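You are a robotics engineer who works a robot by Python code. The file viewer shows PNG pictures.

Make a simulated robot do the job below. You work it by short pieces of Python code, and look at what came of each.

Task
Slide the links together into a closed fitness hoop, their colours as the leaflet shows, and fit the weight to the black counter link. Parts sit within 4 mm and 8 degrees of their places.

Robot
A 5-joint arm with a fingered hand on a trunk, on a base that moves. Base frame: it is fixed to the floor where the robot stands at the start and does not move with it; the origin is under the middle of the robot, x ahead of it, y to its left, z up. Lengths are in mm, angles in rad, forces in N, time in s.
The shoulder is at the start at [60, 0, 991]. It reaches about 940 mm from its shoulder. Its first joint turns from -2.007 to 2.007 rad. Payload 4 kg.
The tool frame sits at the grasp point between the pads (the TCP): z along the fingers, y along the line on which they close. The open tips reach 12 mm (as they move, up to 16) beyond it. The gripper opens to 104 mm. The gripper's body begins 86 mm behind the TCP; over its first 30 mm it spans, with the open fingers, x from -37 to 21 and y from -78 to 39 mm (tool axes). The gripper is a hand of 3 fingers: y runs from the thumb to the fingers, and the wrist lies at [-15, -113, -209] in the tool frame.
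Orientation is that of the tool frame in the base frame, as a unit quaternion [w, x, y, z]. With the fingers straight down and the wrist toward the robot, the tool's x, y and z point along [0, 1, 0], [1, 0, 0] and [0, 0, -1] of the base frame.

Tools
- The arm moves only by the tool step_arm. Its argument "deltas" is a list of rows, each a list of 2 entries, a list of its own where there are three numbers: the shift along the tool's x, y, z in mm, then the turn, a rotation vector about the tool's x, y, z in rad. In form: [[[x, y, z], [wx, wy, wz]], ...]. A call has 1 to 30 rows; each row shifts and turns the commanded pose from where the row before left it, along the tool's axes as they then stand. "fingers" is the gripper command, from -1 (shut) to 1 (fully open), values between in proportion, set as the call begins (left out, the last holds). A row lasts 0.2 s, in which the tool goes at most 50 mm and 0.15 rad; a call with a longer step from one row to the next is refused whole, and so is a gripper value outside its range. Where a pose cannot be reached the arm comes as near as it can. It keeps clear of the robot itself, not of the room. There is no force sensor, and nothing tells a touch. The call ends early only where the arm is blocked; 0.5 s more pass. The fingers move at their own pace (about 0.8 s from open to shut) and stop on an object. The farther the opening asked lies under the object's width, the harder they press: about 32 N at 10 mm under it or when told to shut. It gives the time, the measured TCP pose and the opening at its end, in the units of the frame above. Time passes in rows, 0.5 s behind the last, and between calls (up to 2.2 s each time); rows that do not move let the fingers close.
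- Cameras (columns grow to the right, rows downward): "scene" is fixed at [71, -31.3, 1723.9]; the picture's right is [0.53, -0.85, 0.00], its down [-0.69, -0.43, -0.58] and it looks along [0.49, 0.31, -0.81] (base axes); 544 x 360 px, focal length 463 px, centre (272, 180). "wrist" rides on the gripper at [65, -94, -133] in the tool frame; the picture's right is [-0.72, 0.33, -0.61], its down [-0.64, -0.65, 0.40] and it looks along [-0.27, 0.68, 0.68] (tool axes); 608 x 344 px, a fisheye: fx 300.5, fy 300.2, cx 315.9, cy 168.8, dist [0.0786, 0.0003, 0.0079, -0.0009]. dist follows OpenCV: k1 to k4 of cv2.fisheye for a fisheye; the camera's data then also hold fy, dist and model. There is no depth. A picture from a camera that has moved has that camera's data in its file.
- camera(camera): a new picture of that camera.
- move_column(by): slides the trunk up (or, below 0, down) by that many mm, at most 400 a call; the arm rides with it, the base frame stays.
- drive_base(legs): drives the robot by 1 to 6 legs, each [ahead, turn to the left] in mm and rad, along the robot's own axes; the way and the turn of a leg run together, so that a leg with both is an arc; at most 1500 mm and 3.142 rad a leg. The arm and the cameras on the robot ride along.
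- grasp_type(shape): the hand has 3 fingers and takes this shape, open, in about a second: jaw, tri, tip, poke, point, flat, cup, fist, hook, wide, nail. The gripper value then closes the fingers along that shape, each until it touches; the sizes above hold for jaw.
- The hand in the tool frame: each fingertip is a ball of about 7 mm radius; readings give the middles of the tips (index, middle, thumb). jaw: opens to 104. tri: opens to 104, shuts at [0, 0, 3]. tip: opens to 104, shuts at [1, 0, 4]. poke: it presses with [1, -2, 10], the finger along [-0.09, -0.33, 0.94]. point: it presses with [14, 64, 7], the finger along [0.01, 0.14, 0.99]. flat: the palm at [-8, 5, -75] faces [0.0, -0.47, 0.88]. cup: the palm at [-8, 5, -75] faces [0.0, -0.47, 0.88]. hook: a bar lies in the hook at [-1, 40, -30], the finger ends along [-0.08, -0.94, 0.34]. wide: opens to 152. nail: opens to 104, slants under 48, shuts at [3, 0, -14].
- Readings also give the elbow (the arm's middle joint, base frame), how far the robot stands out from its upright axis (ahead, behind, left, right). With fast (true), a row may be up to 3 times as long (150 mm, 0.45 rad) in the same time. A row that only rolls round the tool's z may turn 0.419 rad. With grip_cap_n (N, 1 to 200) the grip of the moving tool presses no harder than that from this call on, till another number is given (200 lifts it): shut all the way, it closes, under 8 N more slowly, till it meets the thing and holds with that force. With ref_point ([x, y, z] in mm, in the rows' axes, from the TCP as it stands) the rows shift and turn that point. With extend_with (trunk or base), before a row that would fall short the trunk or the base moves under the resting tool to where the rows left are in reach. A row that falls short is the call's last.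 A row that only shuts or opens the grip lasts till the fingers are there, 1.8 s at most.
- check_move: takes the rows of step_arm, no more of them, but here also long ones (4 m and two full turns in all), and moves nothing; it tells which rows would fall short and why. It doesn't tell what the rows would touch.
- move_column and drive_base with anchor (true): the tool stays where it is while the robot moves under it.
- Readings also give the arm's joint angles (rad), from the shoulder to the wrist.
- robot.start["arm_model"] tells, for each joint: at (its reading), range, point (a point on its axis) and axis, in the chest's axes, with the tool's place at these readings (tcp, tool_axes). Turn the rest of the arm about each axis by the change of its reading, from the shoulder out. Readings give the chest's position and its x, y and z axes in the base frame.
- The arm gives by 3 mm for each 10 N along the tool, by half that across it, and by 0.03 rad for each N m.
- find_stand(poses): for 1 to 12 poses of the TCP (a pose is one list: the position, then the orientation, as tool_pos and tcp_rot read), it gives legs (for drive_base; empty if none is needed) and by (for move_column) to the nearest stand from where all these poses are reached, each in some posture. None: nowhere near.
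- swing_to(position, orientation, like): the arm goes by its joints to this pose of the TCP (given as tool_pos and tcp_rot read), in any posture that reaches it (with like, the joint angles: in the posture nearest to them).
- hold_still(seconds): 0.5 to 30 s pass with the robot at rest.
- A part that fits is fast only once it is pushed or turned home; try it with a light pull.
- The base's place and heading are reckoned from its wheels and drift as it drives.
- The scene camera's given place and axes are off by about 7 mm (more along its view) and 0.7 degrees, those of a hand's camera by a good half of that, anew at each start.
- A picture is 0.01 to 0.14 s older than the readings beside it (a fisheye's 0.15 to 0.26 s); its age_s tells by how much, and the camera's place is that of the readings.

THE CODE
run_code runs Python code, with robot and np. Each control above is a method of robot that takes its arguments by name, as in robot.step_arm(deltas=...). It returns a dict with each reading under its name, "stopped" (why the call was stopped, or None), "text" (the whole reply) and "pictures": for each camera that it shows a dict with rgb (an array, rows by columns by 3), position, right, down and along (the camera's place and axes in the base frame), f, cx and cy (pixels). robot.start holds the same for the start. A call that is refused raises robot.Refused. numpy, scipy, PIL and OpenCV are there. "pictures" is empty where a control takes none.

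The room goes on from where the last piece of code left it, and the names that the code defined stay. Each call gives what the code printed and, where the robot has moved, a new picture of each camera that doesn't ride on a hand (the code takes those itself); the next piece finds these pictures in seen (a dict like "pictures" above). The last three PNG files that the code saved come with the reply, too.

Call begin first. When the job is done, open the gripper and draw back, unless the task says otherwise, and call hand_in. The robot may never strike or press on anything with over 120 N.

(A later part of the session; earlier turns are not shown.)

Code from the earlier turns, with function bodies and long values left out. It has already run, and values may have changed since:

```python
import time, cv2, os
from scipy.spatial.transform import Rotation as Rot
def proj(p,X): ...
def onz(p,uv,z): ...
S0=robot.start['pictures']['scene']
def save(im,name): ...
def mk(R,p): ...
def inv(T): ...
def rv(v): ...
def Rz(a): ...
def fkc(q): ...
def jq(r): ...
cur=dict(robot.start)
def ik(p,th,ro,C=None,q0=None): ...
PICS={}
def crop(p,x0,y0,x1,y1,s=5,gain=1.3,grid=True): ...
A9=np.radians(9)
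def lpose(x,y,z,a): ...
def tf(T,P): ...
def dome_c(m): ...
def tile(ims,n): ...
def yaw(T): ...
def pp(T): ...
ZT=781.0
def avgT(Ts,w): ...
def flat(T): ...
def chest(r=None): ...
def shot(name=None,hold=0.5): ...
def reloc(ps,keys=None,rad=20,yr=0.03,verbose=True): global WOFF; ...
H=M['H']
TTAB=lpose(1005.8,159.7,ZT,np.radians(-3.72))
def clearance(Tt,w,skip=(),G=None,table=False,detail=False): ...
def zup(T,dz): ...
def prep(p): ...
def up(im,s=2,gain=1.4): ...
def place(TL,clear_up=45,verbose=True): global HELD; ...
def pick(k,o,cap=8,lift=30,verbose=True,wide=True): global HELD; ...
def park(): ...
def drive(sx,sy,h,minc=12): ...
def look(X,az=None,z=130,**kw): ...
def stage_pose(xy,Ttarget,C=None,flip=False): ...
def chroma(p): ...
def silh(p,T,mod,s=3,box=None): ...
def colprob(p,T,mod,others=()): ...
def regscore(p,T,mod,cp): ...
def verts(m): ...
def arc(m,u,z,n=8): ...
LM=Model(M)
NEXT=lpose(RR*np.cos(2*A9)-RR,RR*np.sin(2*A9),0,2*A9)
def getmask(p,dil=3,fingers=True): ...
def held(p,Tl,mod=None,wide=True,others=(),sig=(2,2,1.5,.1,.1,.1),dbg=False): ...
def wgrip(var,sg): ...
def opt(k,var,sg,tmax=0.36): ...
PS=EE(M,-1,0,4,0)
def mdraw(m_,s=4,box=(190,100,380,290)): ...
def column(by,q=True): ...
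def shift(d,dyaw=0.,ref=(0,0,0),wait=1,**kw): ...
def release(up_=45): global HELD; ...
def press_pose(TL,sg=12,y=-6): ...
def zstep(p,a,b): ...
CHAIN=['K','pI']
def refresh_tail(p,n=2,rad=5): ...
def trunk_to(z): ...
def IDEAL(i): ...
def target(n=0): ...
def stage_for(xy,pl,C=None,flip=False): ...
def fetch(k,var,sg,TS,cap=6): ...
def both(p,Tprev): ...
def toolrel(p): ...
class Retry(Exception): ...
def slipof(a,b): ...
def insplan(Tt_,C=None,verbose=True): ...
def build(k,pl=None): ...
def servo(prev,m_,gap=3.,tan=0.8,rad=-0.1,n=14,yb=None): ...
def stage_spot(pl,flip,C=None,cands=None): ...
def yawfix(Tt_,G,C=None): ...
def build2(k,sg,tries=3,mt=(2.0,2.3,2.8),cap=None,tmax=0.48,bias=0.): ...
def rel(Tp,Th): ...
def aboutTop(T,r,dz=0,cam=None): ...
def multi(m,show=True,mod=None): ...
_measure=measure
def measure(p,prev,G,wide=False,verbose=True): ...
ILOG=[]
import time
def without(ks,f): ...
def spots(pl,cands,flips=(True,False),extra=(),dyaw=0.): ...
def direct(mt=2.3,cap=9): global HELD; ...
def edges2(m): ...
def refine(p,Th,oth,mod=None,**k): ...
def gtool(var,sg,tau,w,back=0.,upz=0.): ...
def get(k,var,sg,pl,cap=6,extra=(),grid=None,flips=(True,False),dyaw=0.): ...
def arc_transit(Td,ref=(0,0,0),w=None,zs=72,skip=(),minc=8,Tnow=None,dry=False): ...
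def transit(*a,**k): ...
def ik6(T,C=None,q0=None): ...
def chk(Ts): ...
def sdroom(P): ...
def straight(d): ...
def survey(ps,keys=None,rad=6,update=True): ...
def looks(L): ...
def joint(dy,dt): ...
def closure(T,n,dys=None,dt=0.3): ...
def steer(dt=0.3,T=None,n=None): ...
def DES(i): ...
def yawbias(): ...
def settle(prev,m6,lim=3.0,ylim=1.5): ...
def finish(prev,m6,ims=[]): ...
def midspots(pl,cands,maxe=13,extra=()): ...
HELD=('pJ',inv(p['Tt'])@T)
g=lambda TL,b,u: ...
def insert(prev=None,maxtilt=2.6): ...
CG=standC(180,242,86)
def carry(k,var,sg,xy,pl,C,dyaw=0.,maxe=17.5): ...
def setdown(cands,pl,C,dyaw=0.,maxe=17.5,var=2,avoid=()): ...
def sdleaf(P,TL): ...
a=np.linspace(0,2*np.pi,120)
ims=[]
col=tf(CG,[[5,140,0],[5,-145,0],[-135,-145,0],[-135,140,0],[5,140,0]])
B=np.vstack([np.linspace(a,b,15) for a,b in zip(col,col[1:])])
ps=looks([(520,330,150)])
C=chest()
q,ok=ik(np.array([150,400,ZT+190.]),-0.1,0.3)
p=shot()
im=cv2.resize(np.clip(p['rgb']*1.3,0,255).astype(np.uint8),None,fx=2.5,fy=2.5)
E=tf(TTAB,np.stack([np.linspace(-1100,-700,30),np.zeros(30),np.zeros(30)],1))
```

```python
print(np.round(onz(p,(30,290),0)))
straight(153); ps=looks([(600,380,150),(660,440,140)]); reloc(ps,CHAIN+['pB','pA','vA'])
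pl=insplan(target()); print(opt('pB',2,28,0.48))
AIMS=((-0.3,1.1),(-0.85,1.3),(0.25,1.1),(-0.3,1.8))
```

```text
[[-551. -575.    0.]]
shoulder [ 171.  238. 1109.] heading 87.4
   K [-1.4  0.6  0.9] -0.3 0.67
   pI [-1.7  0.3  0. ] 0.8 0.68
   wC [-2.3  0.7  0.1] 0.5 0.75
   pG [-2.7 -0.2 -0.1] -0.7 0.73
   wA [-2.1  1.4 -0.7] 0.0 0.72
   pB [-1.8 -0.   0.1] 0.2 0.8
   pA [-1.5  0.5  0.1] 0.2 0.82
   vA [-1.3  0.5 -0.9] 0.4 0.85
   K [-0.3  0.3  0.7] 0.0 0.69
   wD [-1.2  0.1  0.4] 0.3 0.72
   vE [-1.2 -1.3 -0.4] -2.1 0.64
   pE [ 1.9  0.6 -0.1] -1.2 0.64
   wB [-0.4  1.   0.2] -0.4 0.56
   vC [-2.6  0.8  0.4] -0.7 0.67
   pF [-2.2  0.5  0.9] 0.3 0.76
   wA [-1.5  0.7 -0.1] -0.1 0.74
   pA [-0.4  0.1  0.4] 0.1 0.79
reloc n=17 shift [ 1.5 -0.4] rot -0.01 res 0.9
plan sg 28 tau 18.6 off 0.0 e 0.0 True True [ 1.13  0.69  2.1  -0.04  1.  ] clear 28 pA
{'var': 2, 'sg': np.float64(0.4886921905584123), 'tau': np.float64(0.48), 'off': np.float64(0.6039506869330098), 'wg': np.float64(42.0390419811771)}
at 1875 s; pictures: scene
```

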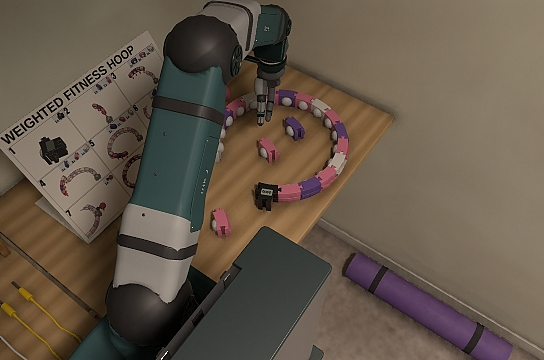

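```python
build2('pB',28,tries=4,cap=9,mt=(2.4,2.5,2.7,2.8),bias=np.radians(3))
```

```text
build pB staged yaw -41.7 tau 27.5 off 0.6
pB [460.9 356.5 781.4 | yaw -41.4 tilt 0.0 -0.0] sc 0.79 inl 0.89 n 126
pB [460.6 356.1 781.2 | yaw -41.2 tilt 0.0 -0.0] sc 0.8 inl 0.83 n 118
pB [460.4 356.0 781.0 | yaw -41.4 tilt 0.0 -0.1] sc 0.8 inl 0.85 n 113
 held [463.3 353.8 811.6 | yaw -36.8 tilt 0.4 -5.5] 0.84 [[-26.6, -8.3, 22.2], [-26.5, 7.8, 13.1], [18.2, 7.2, 35.2]] 33.8 [[9.0, 22.1, 4.1], [-9.5, 22.7, 4.3], [0.2, -26.2, 3.1]]
  yawfix -4.5
 insert tilt 2.6 True q [ 1.13  0.54  2.25 -0.19  1.05] clear 31 pA
  slot-tab: rad -3.27 tan -1.83 up 5.75 | tilt 0.5 1.7 yaw 0.6 | prev 634.5 503.5 128.1 0.81 | held 0.82 | w 33.7 | old [-3.7 -1.7  7.1]
  slot-tab: rad -1.89 tan 0.76 up 3.17 | tilt 0.8 2.7 yaw 0.9 | prev 634.5 504.2 127.8 0.84 | held 0.80 | w 34.1 | old [-2.   0.3  3.2]
  slot-tab: rad 2.22 tan 1.95 up 3.65 | tilt 1.3 -0.6 yaw 0.8 | prev 633.6 504.5 127.8 0.81 | held 0.80 | w 34.1 | old [-0.2  0.4  2.6]
  slot-tab: rad -1.28 tan 0.58 up 3.36 | tilt 0.6 2.4 yaw 1.1 | prev 634.0 503.7 127.7 0.84 | held 0.81 | w 34.1 | old [-0.9  1.2  3.5]
  slot-tab: rad -1.20 tan 0.40 up 3.27 | tilt 0.4 2.4 yaw 1.0 | prev 634.0 503.6 127.8 0.84 | held 0.81 | w 34.1 | old [-1.5  0.   3.4]
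  slot-tab: rad -0.99 tan 1.43 up 2.80 | tilt 0.5 2.2 yaw 1.1 | prev 633.9 503.6 127.8 0.83 | held 0.81 | w 34.1 | old [-1.4  1.2  2.9]
  slot-tab: rad -1.02 tan 1.32 up 2.74 | tilt 0.6 2.3 yaw 1.1 | prev 633.8 503.6 127.8 0.83 | held 0.80 | w 34.1 | old [-1.4  1.2  2.7]
  slot-tab: rad -1.30 tan 1.31 up 3.41 | tilt 0.6 2.6 yaw 1.0 | prev 634.3 504.3 127.9 0.82 | held 0.81 | w 34.1 | old [-1.5  1.1  3.3]
  slot-tab: rad -0.62 tan 1.05 up 3.26 | tilt 0.5 2.8 yaw 1.1 | prev 633.8 503.3 127.8 0.83 | held 0.82 | w 34.1 | old [-0.8  1.   3.3]
  slot-tab: rad 1.41 tan 2.12 up -1.42 | tilt 0.9 -0.5 yaw 1.1 | prev 634.3 504.3 127.6 0.82 | held 0.79 | w 34.1 | old [-1.   0.6 -2.7]
   slip 2.8 rot 3.3
  slot-tab: rad 1.47 tan -0.50 up -2.26 | tilt -4.9 -2.6 yaw -0.1 | prev 634.0 504.5 127.3 0.83 | held 0.83 | w 34.1 | old [-0.4  0.7 -4.1]
   slip 5.4 rot 7.7
  missed; lift
  slot-tab: rad 1.97 tan 0.36 up 8.63 | tilt -2.5 -3.2 yaw 0.1 | prev 634.4 503.9 127.7 0.83 | held 0.84 | w 34.1 | old [ 1.3 -0.3  9.2]
restage tilt 4.0 want -47.3 cmd -50.3
pB [461.9 355.8 781.5 | yaw -37.1 tilt 0.0 -0.0] sc 0.79 inl 0.84 n 131
 placed, tilt at set-down 17.4, off [ 2.  -0.3] 13.2
build pB staged yaw -37.1 tau 23.0 off 0.0
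pB [461.9 355.3 781.4 | yaw -37.1 tilt 0.0 -0.0] sc 0.82 inl 0.84 n 125
pB [462.4 355.5 780.7 | yaw -37.1 tilt 0.0 -0.0] sc 0.81 inl 0.8 n 128
pB [461.8 356.0 780.7 | yaw -37.1 tilt 0.0 -0.0] sc 0.83 inl 0.84 n 120
 held [463.9 355.0 812.2 | yaw -34.1 tilt 0.5 -5.5] 0.87 [[-26.5, -9.2, 19.4], [-26.2, 8.2, 12.2], [18.1, 6.5, 34.2]] 34.5 [[9.1, 24.1, 4.2], [-9.8, 23.8, 3.9], [0.3, -24.6, 2.2]]
  yawfix 1.5
 insert tilt 0.8 True q [ 1.13  0.57  2.21 -0.13  1.07] clear 33 pA
  slot-tab: rad -0.29 tan 0.40 up 6.99 | tilt -0.4 -2.1 yaw -1.5 | prev 634.1 504.1 127.3 0.80 | held 0.82 | w 34.6 | old [-1.2  0.1  7.8]
  slot-tab: rad -0.98 tan -1.46 up 5.86 | tilt -2.0 1.3 yaw 0.6 | prev 634.3 504.1 127.4 0.82 | held 0.80 | w 34.8 | old [-0.3 -0.9  6.7]
  slot-tab: rad -0.09 tan 0.88 up 4.50 | tilt -2.3 1.3 yaw 0.4 | prev 634.3 504.5 127.5 0.82 | held 0.80 | w 34.8 | old [-0.4  0.8  3.7]
  slot-tab: rad 2.85 tan 1.91 up -2.96 | tilt -1.6 -3.3 yaw 1.5 | prev 634.0 504.0 127.2 0.82 | held 0.82 | w 35.2 | old [-0.2  0.3 -4.2]
   slip 3.7 rot 4.6
  missed; lift
  slot-tab: rad 0.78 tan 1.50 up 6.03 | tilt -1.5 -0.2 yaw 1.3 | prev 633.7 505.0 127.4 0.82 | held 0.81 | w 35.2 | old [1.6 1.8 7. ]
  slot-tab: rad -0.36 tan 1.01 up 3.86 | tilt -1.3 -0.2 yaw 1.2 | prev 634.0 504.7 127.3 0.81 | held 0.81 | w 35.2 | old [-0.9  0.7  3.7]
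  slot-tab: rad 0.64 tan 1.42 up 4.60 | tilt -1.3 -1.6 yaw 1.3 | prev 634.0 504.7 127.3 0.80 | held 0.82 | w 35.2 | old [-0.9  0.4  4. ]
  slot-tab: rad 0.40 tan 1.67 up 3.12 | tilt -1.8 -3.1 yaw 1.2 | prev 634.6 504.7 127.4 0.80 | held 0.80 | w 35.2 | old [-0.9  1.2  2.5]
  slot-tab: rad -1.86 tan 2.23 up 1.19 | tilt 0.4 1.4 yaw 1.9 | prev 634.1 504.6 127.6 0.81 | held 0.81 | w 35.0 | old [-0.6  2.1  2.2]
  slot-tab: rad -1.74 tan 1.54 up 4.19 | tilt -0.9 0.0 yaw 0.7 | prev 634.2 504.5 127.6 0.81 | held 0.82 | w 34.9 | old [-2.2  1.5  3.7]
  slot-tab: rad -0.06 tan 2.79 up 4.70 | tilt 0.4 -2.6 yaw 0.8 | prev 634.2 504.5 127.6 0.80 | held 0.80 | w 34.9 | old [-2.5  0.8  4.2]
  slot-tab: rad -2.55 tan -1.54 up 1.96 | tilt -1.4 0.4 yaw 0.4 | prev 634.3 504.8 127.7 0.83 | held 0.81 | w 34.9 | old [-1.7 -0.4  2.6]
  slot-tab: rad -0.61 tan 2.01 up 3.28 | tilt -1.2 0.9 yaw 0.7 | prev 634.0 504.6 127.6 0.80 | held 0.82 | w 34.9 | old [-0.7  1.9  3.4]
  slot-tab: rad 0.02 tan 1.98 up 3.00 | tilt 0.9 -2.1 yaw -0.6 | prev 634.4 504.2 127.3 0.81 | held 0.81 | w 35.5 | old [-1.7  1.   2.2]
  slot-tab: rad -0.22 tan 2.22 up 4.18 | tilt 0.7 -3.0 yaw 0.8 | prev 634.1 503.9 127.4 0.81 | held 0.80 | w 34.9 | old [-2.   1.1  3.9]
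  slot-tab: rad -1.60 tan 0.16 up 4.21 | tilt -1.9 0.2 yaw 2.1 | prev 634.3 504.6 127.4 0.81 | held 0.81 | w 33.9 | old [-0.9  1.2  4.4]
  slot-tab: rad -2.21 tan 0.81 up 3.05 | tilt -2.5 1.1 yaw 1.1 | prev 634.5 504.1 127.5 0.79 | held 0.81 | w 34.3 | old [-1.9  1.4  3.4]
  slot-tab: rad -0.28 tan 1.92 up 4.04 | tilt -1.1 -1.2 yaw 0.2 | prev 634.0 504.4 127.3 0.79 | held 0.82 | w 34.8 | old [-1.4  1.1  3.1]
  slot-tab: rad -0.42 tan 2.04 up 3.02 | tilt -1.1 -1.0 yaw 0.2 | prev 634.9 505.0 127.3 0.80 | held 0.82 | w 34.8 | old [-0.9  1.8  3. ]
Traceback (most recent call last):
  File "code90", line 15, in build2
    try: return insert(maxtilt=mt[min(t,len(mt)-1)])
                ~~~~~~^^^^^^^^^^^^^^^^^^^^^^^^^^^^^^
  File "code149", line 2, in insert
    def insert(prev=None,maxtilt=2.6): return _insert(prev,maxtilt,AIMS)
                                              ~~~~~~~^^^^^^^^^^^^^^^^^^^
  File "code100", line 32, in insert
    m3=servo(prev,m_,rad=rad,tan=tan); note(m3); HELD=(k,m3['G']); MM=m3
  File "code81", line 12, in servo
    raise Exception('servo not converged')
Exception: servo not converged
at 1954 s; pictures: scene, pick.png, ins.png
```

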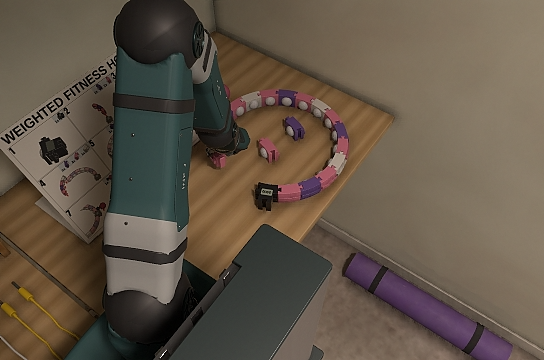

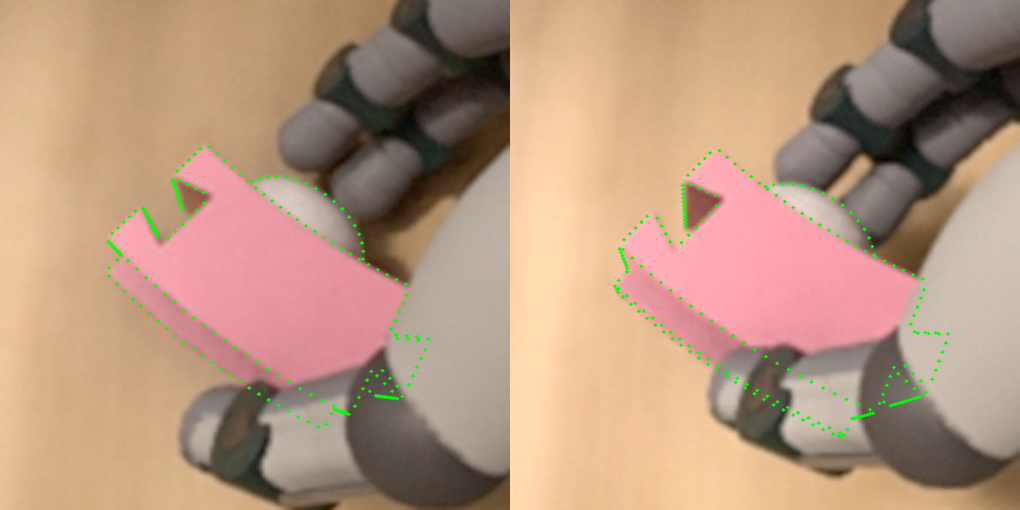

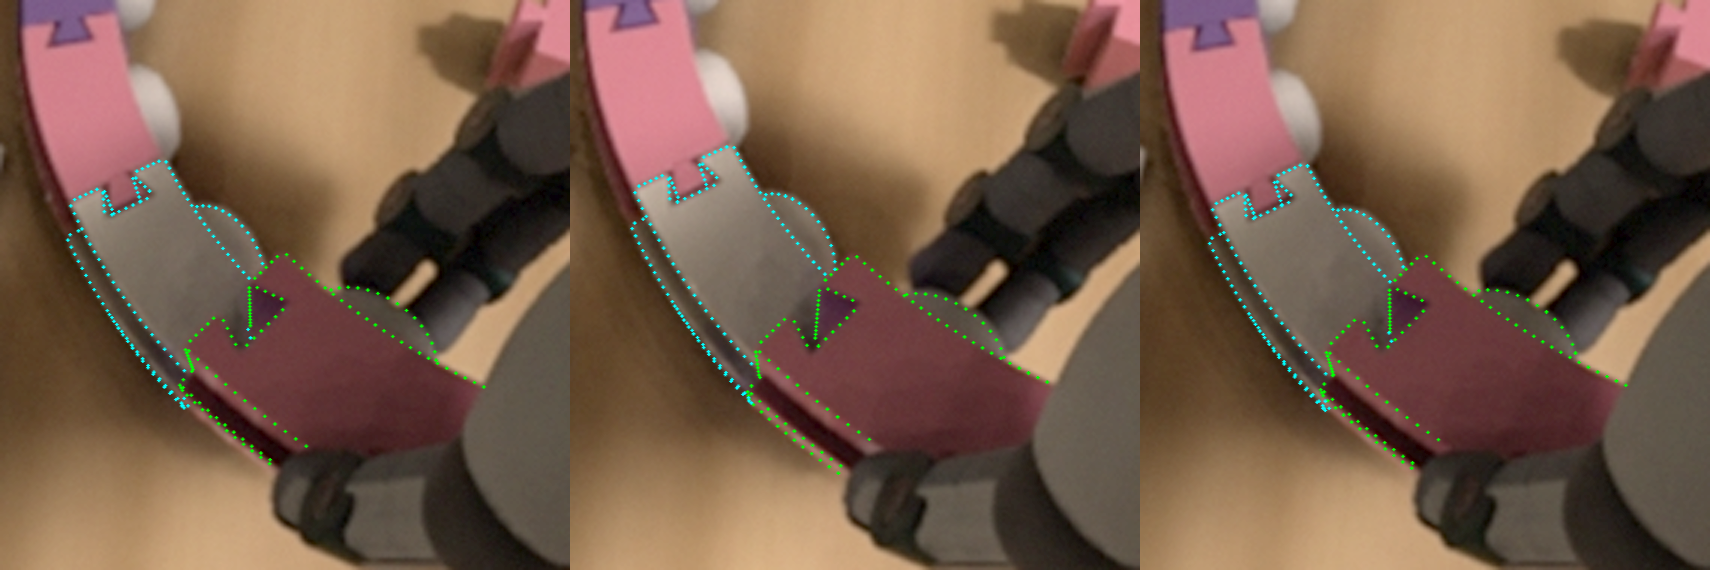

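```python
column(45); G=HELD[1]; FR=[shot()]
for xy,a in (((520,420),0),((470,380),-0.9),((470,380),-1.9),((480,360),-2.8),((520,400),0.8)):
    q=jq(cur); qq,ok=ik(np.r_[xy,ZT+95],np.pi-FR[0]['r']['joints'][1]-0 if False else np.pi-jq(FR[0]['r'])[1:4].sum(),jq(FR[0]['r'])[4]+a)
    try: transit(chest()@fkc(qq),zs=55); FR.append(shot())
    except Exception as ex: print(ex); assert 'stopped' not in str(ex)
save(tile([crop(f,230,160,380,280,4,1.5,False) for f in FR],3),'v.png')
```

```text
transit unreachable [ 1.139  0.469  2.618 -0.45   0.152] e=0.0
transit unreachable [ 1.028  0.466  2.613 -0.442 -0.848] e=0.0
transit unreachable [ 1.032  0.509  2.67  -0.542 -1.748] e=0.0
transit unreachable [ 1.165  0.587  2.582 -0.532  1.852] e=0.0
at 1957 s; pictures: scene, v.png
```

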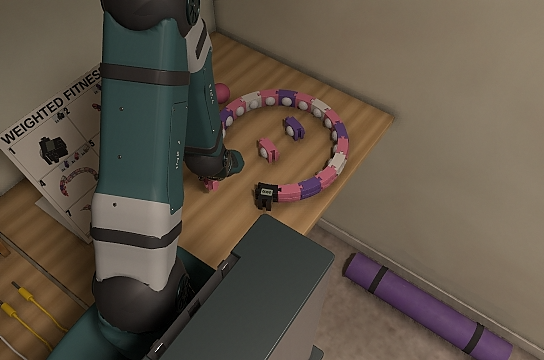

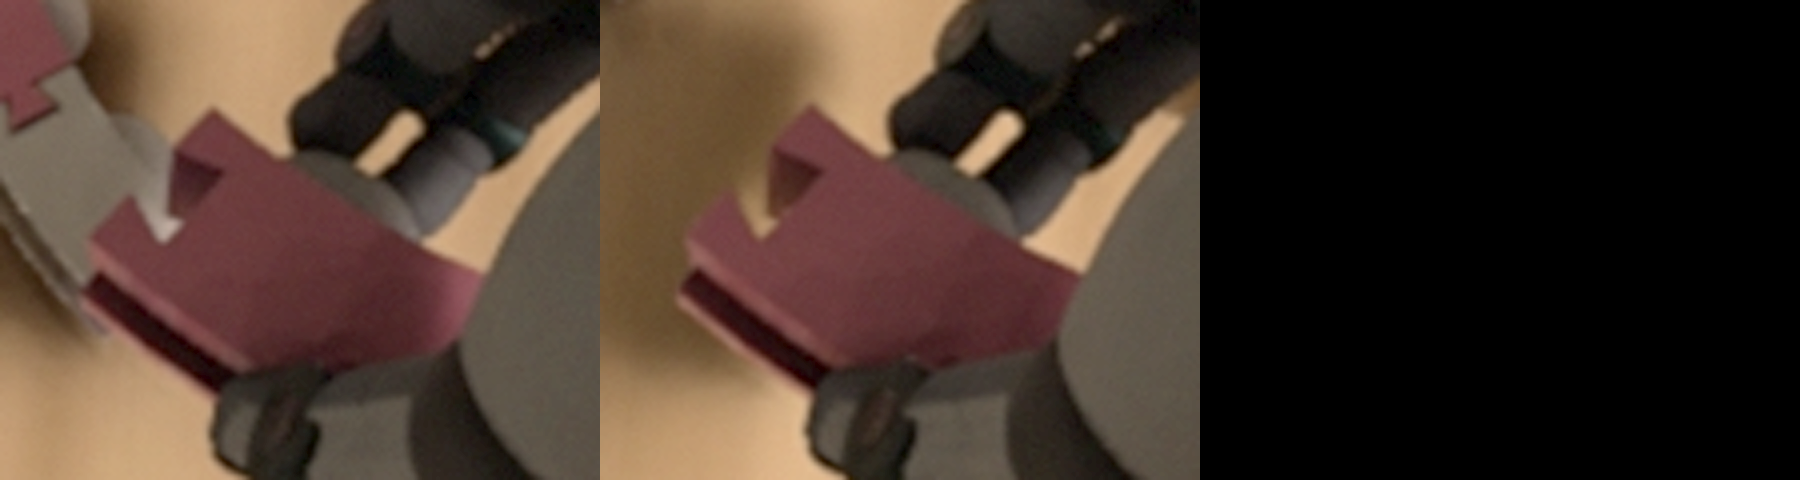

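```python
def link_faces(m):
    """walls (label,a,b,z0,z1) with the solid on the left of a->b; groups for the painter"""
    V=verts(m); t=m['t']; Hh=m['H']; O=np.array(arc(m,t/2,Hh)); I=np.array(arc(m,-t/2,Hh)); W=[]
    def wall(l,a,b,z0,z1): return (l,np.array([np.r_[a[:2],z0],np.r_[b[:2],z0],np.r_[b[:2],z1],np.r_[a[:2],z1]]))
    for i in range(8): W+=[wall(2,O[i],O[i+1],m['r1'],Hh),wall(3,O[i],O[i+1],0,m['r1']),wall(4,I[i+1],I[i],0,Hh)]
    W+=[wall(5,I[0],V['mit'],0,Hh),wall(6,V['mit'],V['kit'],0,Hh),wall(7,V['kit'],V['kot'],0,Hh),wall(8,V['kot'],V['mot'],0,Hh),wall(5,V['mot'],O[0],0,Hh)]
    W+=[(9,np.array([V['Tob'],V['nob'],V['nom'],V['not'],V['Tot']])),(9,np.array([V['nib'],V['Tib'],V['Tit'],V['nit'],V['nim']]))]
    for l,(a,b) in zip((6,7,8),(('no','ho'),('ho','hi'),('hi','ni'))):
        W+=[(l+4,np.array([V[a+'b'],V[b+'b'],V[b+'m'],V[a+'m']])),(l+7,np.array([V[a+'m'],V[b+'m'],V[b+'t'],V[a+'t']]))]
    Ro=np.array(arc(m,t/2+m['rp'],m['r1'])); Ri=np.array(arc(m,t/2,m['r1'])); Ro[0],Ro[-1],Ri[0],Ri[-1]=V['Srot'],V['Trot'],V['Srit'],V['Trit']
    Rl=[wall(16,Ro[i],Ro[i+1],m['r0'],m['r1']) for i in range(8)]+[wall(17,Ri[0],Ro[0],m['r0'],m['r1']),wall(17,Ro[-1],Ri[-1],m['r0'],m['r1']),(18,np.vstack([Ro,Ri[::-1]]))]
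    top=np.vstack([O,[V['not'],V['hot'],V['hit'],V['nit']],I[::-1],[V['mit'],V['kit'],V['kot'],V['mot']]])
    c,ax=dome_c(m); u,v=np.meshgrid(np.linspace(0,2*np.pi,40,endpoint=False),np.linspace(0,np.pi/2+0.17,9)); D=np.array(c)+np.stack([-np.cos(v),np.sin(v)*np.cos(u),np.sin(v)*np.sin(u)],-1).reshape(-1,3)*np.array(ax)
    def pack(L): return [(l,P,np.cross(P[1]-P[0],P[-1]-P[0]) if len(P)<6 else np.array([0,0,1.]),P.mean(0)) for l,P in L]
    return dict(walls=pack(W),rail=pack(Rl),top=top,dome=D,extra=[],t=t)
NL=20; SS=5
def polys(Fc,T,p):
    cam=tf(inv(T),p['position'])[0]; vis=lambda L:[(l,P) for l,P,n,c in sorted(L,key=lambda f:-np.hypot(*(f[3]-cam)[:2])) if n@(cam-P[0])>0]
    if 'custom' in Fc: return Fc['custom'](cam,vis)
    rail=vis(Fc['rail'][:-1])+[Fc['rail'][-1][:2]]; dome=[(-19,Fc['dome'])]; w=vis(Fc['walls'])
    return (dome+w+rail if cam[0]>Fc['t']/2 else rail+w+dome if cam[0]<-Fc['t']/2 else rail+dome+w)+[(1,Fc['top'])]
def rlabels(p,items,box):
    x0,y0,x1,y1=box; lab=np.zeros(((y1-y0)*SS,(x1-x0)*SS),np.uint8)
    for j,(T,Fc) in enumerate(items):
        L=polys(Fc,T,p); U=(proj(p,tf(T,np.vstack([P for l,P in L])))-[x0,y0]+.5)*SS-.5; U=np.round(U*16).astype(np.int32); i=0
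        for l,P in L:
            u=U[i:i+len(P)]; i+=len(P)
            if l<0: u=cv2.convexHull(u)[:,0]; l=-l
            cv2.fillPoly(lab,[u],int(l+j*NL),cv2.LINE_8,4)
    return lab
PSF=dict(s=0.8,k=0.0,s2=1.8,gam=1.0)
def cover(lab,used):
    h,w=lab.shape[0]//SS,lab.shape[1]//SS; lut=np.full(256,0); lut[used]=np.arange(len(used)); n=len(used)
    key=(h,w)
    if key not in _PID: _PID[key]=(np.arange(h*SS)[:,None]//SS*w+np.arange(w*SS)[None]//SS)
    A=np.bincount((_PID[key]*n+lut[lab]).ravel(),minlength=h*w*n).reshape(h,w,n).astype(np.float32)/SS**2
    B=cv2.GaussianBlur(A,(0,0),PSF['s']).reshape(h,w,n)
    if PSF['k']: B=B+PSF['k']*(B-cv2.GaussianBlur(B,(0,0),PSF['s2']).reshape(h,w,n))
    return B
_PID={}
class Photo:
    R=5
    def __init__(s,p,items,which,mask,step=4):
        """items in painting order; windows along the borders of the items in `which`"""
        s.p=p; U=np.vstack([proj(p,tf(items[j][0],np.vstack([P for l,P in polys(items[j][1],items[j][0],p)]))) for j in which]); h,w=p['rgb'].shape[:2]
        s.box=b=(max(int(U[:,0].min())-10,0),max(int(U[:,1].min())-10,0),min(int(U[:,0].max())+11,w),min(int(U[:,1].max())+11,h))
        lab=rlabels(p,items,b); s.used=np.unique(np.r_[0,np.unique(lab),[l+j*NL for j in which for l in (5,16,17)]]); c=lab[SS//2::SS,SS//2::SS]; m=mask[b[1]:b[3],b[0]:b[2]]
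        mine=np.isin(c//NL,which)&(c>0); e=np.zeros(c.shape,bool)
        for sh,ax in ((1,0),(-1,0),(1,1),(-1,1)): e|=mine&(np.roll(c,sh,ax)!=c)
        e&=~m; R=s.R; e[:R]=0; e[-R:]=0; e[:,:R]=0; e[:,-R:]=0; ys,xs=np.where(e); cs=[]; taken=np.zeros(c.shape,bool)
        for y,x in zip(ys,xs):
            if not taken[y,x]: cs.append((y,x)); taken[max(y-step+1,0):y+step,max(x-step+1,0):x+step]=True
        cs=np.array(cs); dy,dx=[a.ravel() for a in np.mgrid[-R:R+1,-R:R+1]]; k=dy**2+dx**2<=R*R+2; dy,dx=dy[k],dx[k]
        s.Y,s.X=cs[:,:1]+dy,cs[:,1:]+dx; s.w=(np.exp(-(dy**2+dx**2)/(2*3.2**2))[None]*~m[s.Y,s.X]).astype(np.float32); s.cs=cs
        im=p['rgb'][b[1]:b[3],b[0]:b[2]].astype(np.float32); g=PSF['gam']; I=im[s.Y,s.X]
        mu=(I*s.w[...,None]).sum(1,keepdims=True)/s.w.sum(1)[:,None,None]
        s.I=(I**g-mu**g)/(g*(mu.mean(2,keepdims=True)+3)**(g-1)); s.sw=np.sqrt(s.w/s.w.sum(1,keepdims=True))[...,None]; s.gr=np.broadcast_to(np.stack([dy,dx],1)[None]/R,(len(cs),len(dy),2)).astype(np.float32)
    def res(s,items):
        A=cover(rlabels(s.p,items,s.box),s.used)[s.Y,s.X]; A=np.concatenate([A,s.gr],2)*s.sw; I=s.I*s.sw; At=A.transpose(0,2,1)
        reg=np.diag(np.r_[np.full(A.shape[2]-2,0.0015),0.02,0.02]); c=np.linalg.solve(At@A+reg,At@I)
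        return np.concatenate([I-A@c,np.sqrt(np.diag(reg))[None,:,None]*c*0.5],1)
    def cost(s,items): return np.log((s.res(items)**2).sum((1,2))+S0).mean()
S0=12.
def pfit(p,items,j,mask,prior=None,sig=(4,4,4,.1,.1,.1),its=9,ph=None,piv=(0,-10,28)):
    """refine item j; pose increments in world axes about a pivot in the link"""
    items=list(items); T,Fc=items[j]; Tp=T if prior is None else prior; sig=np.array(sig,float); own=ph is None
    def mv(T,x): P=tf(T,piv)[0]; R=rv(x[3:]); return mk(R@T[:3,:3],P+R@(T[:3,3]-P)+x[:3])
    def at(T): items[j]=(T,Fc); return ph.res(items)
    def pri(T): return np.r_[tf(T,piv)[0]-tf(Tp,piv)[0],Rot.from_matrix(T[:3,:3]@Tp[:3,:3].T).as_rotvec()]/sig
    KW=6.
    tot=lambda r,T: KW*np.log((r**2).sum((1,2))+S0).sum()+(pri(T)**2).sum()
    if own: ph=Photo(p,items,[j],mask)
    r=at(T); c=tot(r,T); hs=np.array([.2,.2,.6,.008,.008,.008]); free=np.where(sig>hs*0.3)[0]
    for it in range(its):
        J=np.zeros(r.shape+(6,),np.float32)
        for k in free: x=np.zeros(6); x[k]=hs[k]*(1 if it%2 else -1); J[...,k]=(at(mv(T,x))-r)/x[k]
        w=KW/((r**2).sum((1,2))+S0); Jf=(J*np.sqrt(w)[:,None,None,None]).reshape(-1,6).astype(float); rf=(r*np.sqrt(w)[:,None,None]).ravel()
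        A=Jf.T@Jf+np.diag(1/sig**2); dx=-np.linalg.solve(A,Jf.T@rf+pri(T)/sig); best=None
        for a in (1,2.2,4.5):
            T2=mv(T,dx*a); r2=at(T2); c2=tot(r2,T2)
            if c2<c and (best is None or c2<best[0]): best=(c2,T2,r2)
            else: break
        if best is None:
            if it>1 and stall: break
            stall=True; continue
        stall=False; c,T,r=best
    items[j]=(T,Fc); return T,dict(cost=float(np.log((r**2).sum((1,2))+S0).mean()),sd=np.sqrt(np.diag(np.linalg.inv(A))),n=len(r),ph=ph)
FL=link_faces(LM.m); print(dome_c(LM.m))
def pshow(p,items,box,s=5,gain=1.6):
    lab=rlabels(p,items,box); im=crop(p,*box,SS,gain,False).copy(); e=(lab!=np.roll(lab,1,0))|(lab!=np.roll(lab,1,1)); yy,xx=np.mgrid[:lab.shape[0],:lab.shape[1]]; im[e&((yy+xx)%6<3)]=(0,255,0); return im
f=FR[1]; mk2=getmask(f,2,True); ph=Photo(f,[(f['Tt']@G,FL)],[0],mk2); t0=time.time(); ims=[]
for ry in (-3,0,3):
    T,inf=pfit(f,[(aboutTop(f['Tt']@G,[0,ry,0],0,f['position']),FL)],0,mk2,ph=ph,its=14); D=inv(f['Tt']@G)@T
    print(ry,round(inf['cost'],3),inf['n'],(tf(D,PS)[0]-PS).round(2),np.degrees(Rot.from_matrix(D[:3,:3]).as_rotvec()).round(2),inf['sd'].round(3),'%.1fs'%(time.time()-t0)); ims.append(pshow(f,[(T,FL)],(235,170,365,275)))
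save(tile(ims,3),'v.png')
```

```text
(array([-14.623,   0.   ,  18.791]), array([ 9.225, 14.757, 14.211]))
-3 3.25 53 [2.39 0.37 1.3 ] [-0.43 -1.77  1.06] [0.072 0.049 0.247 0.003 0.004 0.002] 0.3s
0 3.261 53 [2.55 0.36 0.71] [-0.24 -2.22  1.1 ] [0.087 0.051 0.319 0.003 0.004 0.002] 0.9s
3 3.253 53 [ 2.8   0.79 -0.05] [ 0.84 -2.93  0.88] [0.069 0.049 0.213 0.004 0.005 0.002] 1.5s
at 1957 s; pictures: v.png
```

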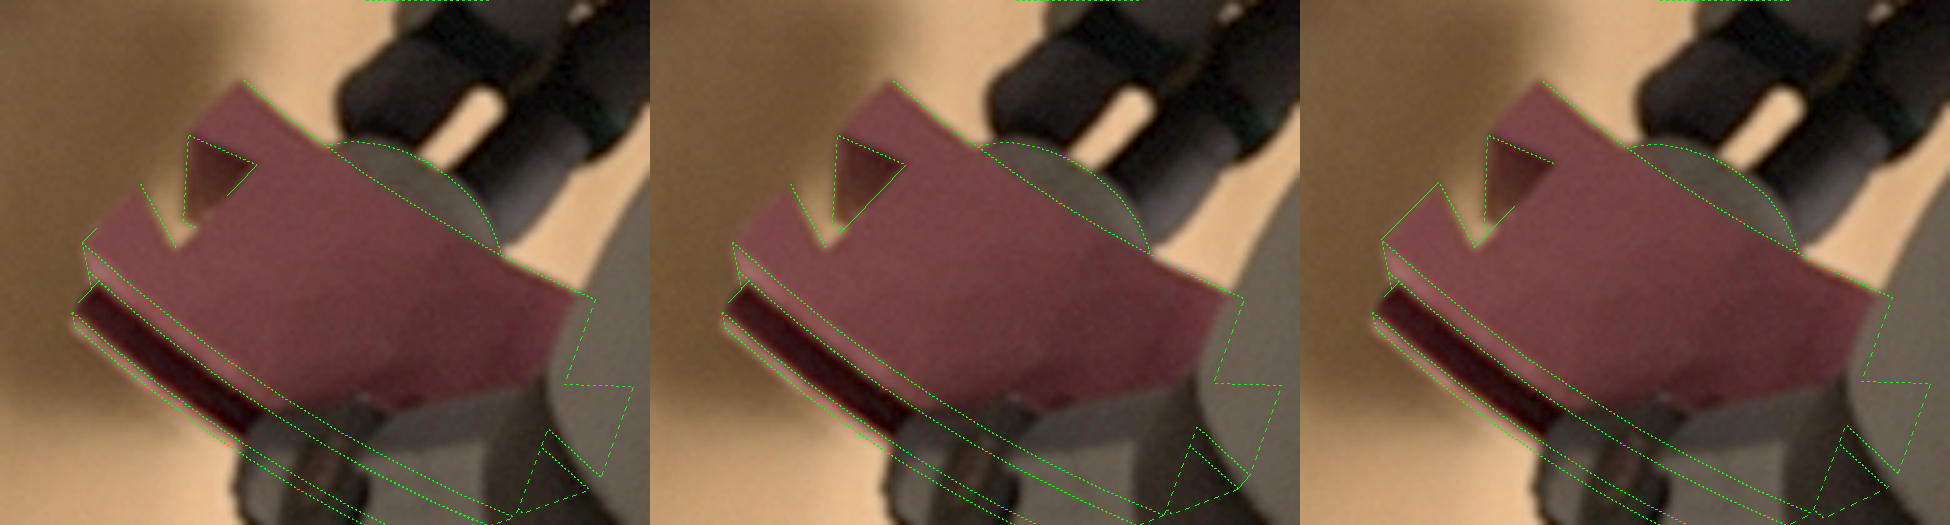

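```python
DATA=[]
for e in ILOG:
    m=e['m3']; p_=m['p']; mk_=getmask(p_,2,True); items=[(m['Tp'],FL),(m['Th'],FL)]
    best=None; ph=Photo(p_,items,[1],mk_)
    for ry in (-3,0,3):
        T,inf=pfit(p_,[items[0],(aboutTop(m['Th'],[0,ry,0],0,p_['position']),FL)],1,mk_,ph=ph,its=12)
        if best is None or inf['cost']<best[1]['cost']: best=(T,inf)
    items[1]=(best[0],FL); Tp,ip=pfit(p_,items,0,mk_,sig=(4,4,.6,.002,.002,.1)); items[0]=(Tp,FL)
    DATA.append(dict(p=p_,mask=mk_,T=[Tp,best[0]],k=e['k'],miss=e['miss'],d0=m['d']))
def report():
    for D in DATA:
        d,r=rel(*D['T']); print(D['k'],'MISS' if D['miss'] else 'hit ',d.round(2),r.round(1),'old',D['d0'].round(1),'z %.1f'%(D['T'][0][2,3]-ZT))
report()
def allcost(Fc=None):
    Fc=Fc or FL; return np.mean([Photo(D['p'],[(T,Fc) for T in D['T']],[0,1],D['mask']).cost([(T,Fc) for T in D['T']]) for D in DATA[::2]])
for gam in (1.0,1.6,2.2):
  for s_,k_,s2 in ((0.6,0,1),(0.8,0,1),(1.0,0,1),(0.9,0.6,1.5),(1.05,1.0,1.2),(0.8,0.4,1.5)):
    PSF.update(s=s_,k=k_,s2=s2,gam=gam); print(gam,s_,k_,s2,'%.3f'%allcost())
```

```text
pH hit  [0.1  1.23 5.12] [-1.3 -2.2  1. ] old [-0.3  0.9  2.9] z -0.7
wC hit  [-0.13  0.26  3.41] [-2.   0.1 -0.4] old [-0.3  0.6  2.5] z -2.0
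pG hit  [0.35 0.89 6.7 ] [-0.3 -3.1 -1.7] old [-0.3  0.9  3.5] z -1.4
vE MISS [1.81 0.31 5.77] [-0.6 -1.6 -0.6] old [-0.5  1.1  3. ] z -1.8
vE hit  [-0.65  1.22  4.92] [-1.8 -0.9  0.1] old [-1.2  1.5  2.6] z -1.7
pE hit  [-0.08  0.9   4.38] [-1.4  0.3  1.1] old [-0.4  0.9  3.3] z -2.3
wB hit  [-0.03  1.08  4.78] [-1.   0.6 -1.8] old [-0.4  0.9  4.3] z -0.9
pJ hit  [-0.3   0.68  3.8 ] [-0.2 -1.9 -2.2] old [-0.7  1.   3.1] z -1.0
vC MISS [0.42 0.62 4.37] [-1.8 -0.3  1. ] old [-0.5  1.3  2.9] z -1.3
vC MISS [-0.11 -0.03  5.03] [ 0.4 -0.7  1.2] old [-0.5  0.8  3.1] z -1.8
vC MISS [1.18 0.13 4.55] [-1.4 -1.4  0.1] old [0.4 1.5 2.1] z -1.8
vC hit  [0.05 0.16 5.74] [-0.1  0.7  0.7] old [-0.7  1.4  3.7] z -1.9
pF hit  [0.31 0.02 5.31] [-1.6 -0.4 -0.2] old [-0.6  1.   3.1] z -2.2
wA hit  [0.53 0.39 3.83] [-0.2 -0.9  0.7] old [-0.3  1.5  1.7] z -2.5
pB MISS [2.54 1.24 3.81] [ 1.   0.5 -0.5] old [-0.6  1.   3.3] z 0.2
pB MISS [3.66 1.26 4.14] [-1.  -2.3 -1.2] old [-0.1  0.9  4.5] z 1.6
1.0 0.6 0 1 3.696
1.0 0.8 0 1 3.608
1.0 1.0 0 1 3.614
1.0 0.9 0.6 1.5 3.609
1.0 1.05 1.0 1.2 3.592
1.0 0.8 0.4 1.5 3.632
1.6 0.6 0 1 3.759
1.6 0.8 0 1 3.677
1.6 1.0 0 1 3.683
1.6 0.9 0.6 1.5 3.680
1.6 1.05 1.0 1.2 3.665
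1.6 0.8 0.4 1.5 3.701
2.2 0.6 0 1 3.992
2.2 0.8 0 1 3.917
2.2 1.0 0 1 3.923
2.2 0.9 0.6 1.5 3.921
2.2 1.05 1.0 1.2 3.909
2.2 0.8 0.4 1.5 3.940
at 1957 s; pictures: none, as the robot has not moved
```

```python
bestp=None
for s_,k_,s2 in ((0.9,0,1),(1.05,1.0,1.2),(1.1,0.7,1.2),(1.15,1.3,1.2),(1.2,1.6,1.1),(1.0,0.5,1.2),(1.1,0.5,1.6),(1.25,2.0,1.2)):
    PSF.update(s=s_,k=k_,s2=s2,gam=1.); c=allcost(); print(s_,k_,s2,'%.3f'%c)
    if bestp is None or c<bestp[0]: bestp=(c,dict(PSF))
PSF.update(bestp[1])
GP=['t','H','g','rp','r0','r1','ri','sn','sw','sl','dc','da','db','dh','dz']; M0=dict(LM.m); MP=dict(M0)
def mvT(T,x,piv=(0,-10,28)): P=tf(T,piv)[0]; R=rv(x[3:]); return mk(R@T[:3,:3],P+R@(T[:3,3]-P)+x[:3])
def geostep(sgn):
    global FL
    n=len(GP); Hs=np.diag(np.full(n,1/0.5**2)); b=np.array([(MP[g]-M0[g])/0.5**2 for g in GP]); back=[]; tot=0
    Fs=[link_faces({**MP,g:MP[g]+0.22*sgn}) for g in GP]; hs=np.array([.2,.2,.6,.008,.008,.008])*sgn
    for D in DATA:
        Ts=D['T']; it=[(T,FL) for T in Ts]; ph=Photo(D['p'],it,[0,1],D['mask']); r=ph.res(it); J=[]
        for j in (0,1):
            for k in range(6): x=np.zeros(6); x[k]=hs[k]; i2=list(it); i2[j]=(mvT(Ts[j],x),FL); J.append((ph.res(i2)-r)/hs[k])
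        for Fc in Fs: J.append((ph.res([(T,Fc) for T in Ts])-r)/(0.22*sgn))
        w=np.sqrt(6/((r**2).sum((1,2))+S0))[:,None,None]; tot+=np.log((r**2).sum((1,2))+S0).mean(); J=np.stack([(x*w).ravel() for x in J],1).astype(float); rf=(r*w).ravel()
        A=J.T@J; g_=J.T@rf; Tp=Ts[0]; e=np.r_[Tp[2,3]-ZT,Rot.from_matrix(Tp[:3,:3]@flat(Tp)[:3,:3].T).as_rotvec()[:2]]; s2=1/np.array([0.6,.004,.004])**2
        A[[2,3,4],[2,3,4]]+=s2; g_[2:5]+=s2*e; A[:12,:12]+=np.diag(1/np.tile([4,4,4,.1,.1,.1],2)**2)
        Ai=np.linalg.inv(A[:12,:12]); Hs=Hs+A[12:,12:]-A[12:,:12]@Ai@A[:12,12:]; b=b+g_[12:]-A[12:,:12]@Ai@g_[:12]; back.append((Ai,g_[:12],A[:12,12:]))
    dg=-np.linalg.solve(Hs,b)*1.5
    for g,d in zip(GP,dg): MP[g]+=d
    FL=link_faces(MP)
    for D,(Ai,g_,B_) in zip(DATA,back):
        x=-Ai@(g_*1.5+B_@dg); D['T']=[mvT(D['T'][0],x[:6]),mvT(D['T'][1],x[6:])]
    return tot/len(DATA)
t0=time.time()
for it in range(14): c=geostep(1 if it%2 else -1); print('%.3f'%c,end=' ')
print('\n',{g:'%.2f>%.2f'%(M0[g],MP[g]) for g in GP},time.time()-t0); report()
```

```text
0.9 0 1 3.602
1.05 1.0 1.2 3.592
1.1 0.7 1.2 3.594
1.15 1.3 1.2 3.588
1.2 1.6 1.1 3.589
1.0 0.5 1.2 3.594
1.1 0.5 1.6 3.595
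1.25 2.0 1.2 3.586
3.591 3.515 3.504 3.501 3.505 3.495 3.500 3.502 3.498 3.500 3.497 3.497 3.498 3.497 
 {'t': '26.23>25.85', 'H': '37.59>37.39', 'g': '0.21>0.27', 'rp': '4.72>4.85', 'r0': '13.73>13.21', 'r1': '23.58>23.35', 'ri': '1.77>1.90', 'sn': '7.91>8.51', 'sw': '13.37>14.30', 'sl': '8.27>8.46', 'dc': '-1.51>-1.56', 'da': '9.23>9.22', 'db': '14.76>14.58', 'dh': '14.21>14.96', 'dz': '18.79>19.09'} 236.389333486557
pH hit  [-0.17  0.72  4.42] [-1.6 -1.9  1.7] old [-0.3  0.9  2.9] z -0.1
wC hit  [-0.21  0.51  3.15] [-1.6  0.2 -0.3] old [-0.3  0.6  2.5] z -1.4
pG hit  [0.08 0.87 4.61] [-0.2 -2.9 -1.6] old [-0.3  0.9  3.5] z -0.4
vE MISS [ 2.48 -0.31  6.96] [-0.4 -1.7 -0.4] old [-0.5  1.1  3. ] z -0.5
vE hit  [-0.74  1.05  4.65] [-1.8 -0.8  0.4] old [-1.2  1.5  2.6] z -0.9
pE hit  [0.34 0.29 4.88] [-1.8 -0.2  1. ] old [-0.4  0.9  3.3] z -1.5
wB hit  [-0.2   1.3   3.56] [-1.3  0.2 -1.7] old [-0.4  0.9  4.3] z -0.5
pJ hit  [-0.13  0.74  3.23] [-0.3 -2.  -2.4] old [-0.7  1.   3.1] z -0.6
vC MISS [0.64 0.03 4.58] [-2.  -0.5  0.8] old [-0.5  1.3  2.9] z -0.9
vC MISS [-0.04 -0.34  4.22] [ 0.1 -1.1  0.4] old [-0.5  0.8  3.1] z -0.8
vC MISS [ 1.22 -0.09  3.99] [-1.5 -1.5  0. ] old [0.4 1.5 2.1] z -0.9
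vC hit  [ 0.28 -0.18  5.81] [-0.3  0.3  0.6] old [-0.7  1.4  3.7] z -1.2
pF hit  [-0.05  0.06  4.71] [-2.  -0.1  0.1] old [-0.6  1.   3.1] z -1.9
wA hit  [0.4  0.29 3.63] [-0.3 -0.6  0.9] old [-0.3  1.5  1.7] z -2.3
pB MISS [2.39 2.09 6.26] [ 2.   1.6 -0.8] old [-0.6  1.   3.3] z 0.8
pB MISS [4.04 2.26 5.44] [ 0.1 -2.3 -1.3] old [-0.1  0.9  4.5] z 0.9
at 1957 s; pictures: none, as the robot has not moved
```

```python
FACES={}
def pheld(p,Ths,others=(),Fc=None,mask=None,rys=(-2.5,2.5)):
    Fc=Fc or FL; mask=getmask(p,2,True) if mask is None else mask; j=len(others); ph=Photo(p,list(others)+[(Ths[0],Fc)],[j],mask); out=[]
    for T in list(Ths)+[aboutTop(Ths[0],[0,ry,0],0,p['position']) for ry in rys]:
        T,inf=pfit(p,list(others)+[(T,Fc)],j,mask,ph=ph,its=10,prior=Ths[-1],sig=(3,3,2,.07,.07,.07)); out.append((inf['cost'],T))
    c=np.array([o[0] for o in out]); w=np.exp(-(c-c.min())/0.012); return avgT([o[1] for o in out],list(w/w.sum())),float(c.min())
def measure(p,prev,G,wide=False,verbose=True):
    m=_measure(p,prev,G,wide,False); mask=getmask(p,2,True); d0=m['d']; i=CHAIN.index(prev)
    base=[(m['Tp']@inv(NEXT),FL)] if i>1 else []
    Th,c=pheld(p,[m['Th'],p['Tt']@G],[(m['Tp'],FL)],mask=mask)
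    Tp,ip=pfit(p,[(m['Tp'],FL),(Th,FL)],0,mask,sig=(4,4,.8,.002,.002,.1),prior=lpose(*m['Tp'][:2,3],ZT,yaw(m['Tp'])))
    m.update(Th=Th,Tp=Tp,G=inv(p['Tt'])@Th,Tn=lpose(*Tp[:3,3],yaw(Tp))@NEXT,Rj=Rz(yaw(Tp)+A9)); m['d'],m['r']=rel(Tp,Th)
    if verbose: print('  slot-tab: rad %.2f tan %.2f up %.2f | tilt %.1f %.1f yaw %.1f | prev %.1f %.1f %.1f %.1f %.2f | held %.2f %.2f | old %s'%(*m['d'],*m['r'],*Tp[:2,3],Tp[2,3]-ZT,np.degrees(yaw(Tp)),ip['cost'],m['ih']['sc'],c,d0.round(1)))
    return m
p=shot(); T,c=pheld(p,[p['Tt']@HELD[1]]); HELD=('pB',inv(p['Tt'])@T); print(c); direct()
AIMS=((0.0,0.75),(-0.6,0.9),(0.55,0.9),(0,1.5))
t0=time.time()
try: insert(maxtilt=2.8)
except Retry as ex: print('retry',ex,np.degrees(yawfix(zup(target(),H),HELD[1])))
print(time.time()-t0)
```

```text
3.1904436553814888
direct tilt 4.6 yawfix 8.9
 insert tilt 4.6 True q [ 1.13  0.71  2.18 -0.24  1.09] clear 31 pA
retry tilt 8.926352641005133
0.02922511100769043
at 1958 s; pictures: scene
```

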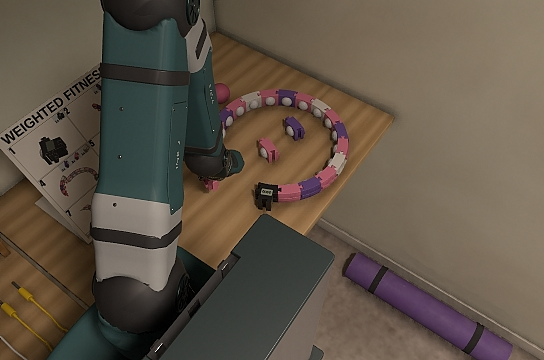

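```python
_pick=pick
def pick(k,o,**kw):
    global HELD
    p=_pick(k,o,**kw); T,c=pheld(p,[p['Tt']@HELD[1]]); HELD=(k,inv(p['Tt'])@T); print(' refined',pp(T),'%.2f'%c); return p
place(lpose(462,356,ZT,np.radians(-47)))
t0=time.time()
build2('pB',28,tries=3,cap=9,mt=(2.5,2.7,2.8),bias=np.radians(5)); print(time.time()-t0)
```

```text
pB [469.5 350.2 781.5 | yaw -39.0 tilt 0.0 -0.0] sc 0.82 inl 0.89 n 111
 placed, tilt at set-down 14.7, off [ 7.5 -5.8] 8.0
build pB staged yaw -39.0 tau 23.4 off 0.0
pB [469.3 350.3 781.0 | yaw -39.1 tilt 0.0 -0.0] sc 0.79 inl 0.83 n 132
pB [468.7 350.0 781.0 | yaw -39.0 tilt 0.0 -0.0] sc 0.83 inl 0.79 n 114
pB [469.1 350.1 780.9 | yaw -38.9 tilt 0.0 -0.1] sc 0.82 inl 0.82 n 108
 held [471.3 350.0 811.3 | yaw -37.5 tilt 2.0 -3.6] 0.86 [[-26.6, -10.3, 19.0], [-27.1, 5.1, 10.8], [18.8, 6.8, 33.7]] 35.8 [[8.8, 24.8, 3.9], [-8.6, 25.5, 4.4], [-0.3, -25.1, 3.5]]
 refined [471.4 350.1 811.6 | yaw -37.5 tilt 2.2 -3.5] 3.17
  yawfix -4.3
 insert tilt 2.3 True q [ 1.12  0.7   2.18 -0.24  1.05] clear 34 pA
  slot-tab: rad 5.39 tan -3.01 up 8.90 | tilt -1.5 -0.1 yaw -2.7 | prev 633.8 503.7 0.9 129.3 3.60 | held 0.77 3.27 | old [ 2.1 -2.2  7.9]
  slot-tab: rad -0.80 tan 1.14 up 4.08 | tilt -1.1 1.5 yaw 0.3 | prev 634.5 503.8 0.6 129.1 3.73 | held 0.76 3.48 | old [-3.8  1.3  3. ]
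  slot-tab: rad 0.11 tan 0.79 up 3.12 | tilt -0.5 1.5 yaw -0.1 | prev 634.6 503.9 0.9 129.3 3.57 | held 0.77 3.35 | old [-3.   0.5  2.6]
  slot-tab: rad -0.09 tan 0.73 up -3.01 | tilt -0.5 1.3 yaw 0.1 | prev 634.1 503.8 0.3 129.2 3.65 | held 0.76 3.32 | old [-2.6  0.4 -3.9]
   slip 0.2 rot 0.2
  slot-tab: rad -0.05 tan 0.47 up -5.76 | tilt -0.6 1.1 yaw -0.1 | prev 634.1 503.3 0.5 129.4 3.66 | held 0.78 3.22 | old [-3.1 -0.  -6.8]
   slip 0.4 rot 0.5
  slot-tab: rad -0.29 tan 0.10 up -10.79 | tilt -0.5 2.2 yaw 0.3 | prev 633.5 503.5 0.5 129.5 3.70 | held 0.78 3.27 | old [ -3.1  -1.  -11.9]
   slip 0.5 rot 0.6
  slot-tab: rad -0.64 tan -0.28 up -20.98 | tilt -0.3 1.4 yaw 0.3 | prev 632.8 504.0 1.2 129.5 3.75 | held 0.75 3.24 | old [ -3.4  -1.1 -21.3]
   slip 0.6 rot 0.2
  slot-tab: rad -0.18 tan 0.26 up -35.22 | tilt -0.3 0.8 yaw -0.3 | prev 633.3 504.4 -0.1 129.3 3.92 | held 0.79 3.71 | old [ -1.6  -0.2 -36.9]
  ease by [ 2.5 -2.2] 0.9
  slot-tab: rad -2.38 tan -0.52 up -37.44 | tilt -0.3 0.9 yaw 2.4 | prev 632.4 503.1 1.9 129.5 4.05 | held 0.75 3.48 | old [ -2.   -0.6 -35.4]
 joint wA-pB [-2.8 -0.3 0.0 | yaw 1.9 tilt 0.0 0.0] z -1.3 | vs ideal [0.9 -0.3 0.0 | yaw 1.6 tilt 0.0 0.0]
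 vs wanted [0.2 1.1 0.0 | yaw 1.6 tilt 
141.6907172203064
at 1999 s; pictures: scene, pick.png, ins.png
```

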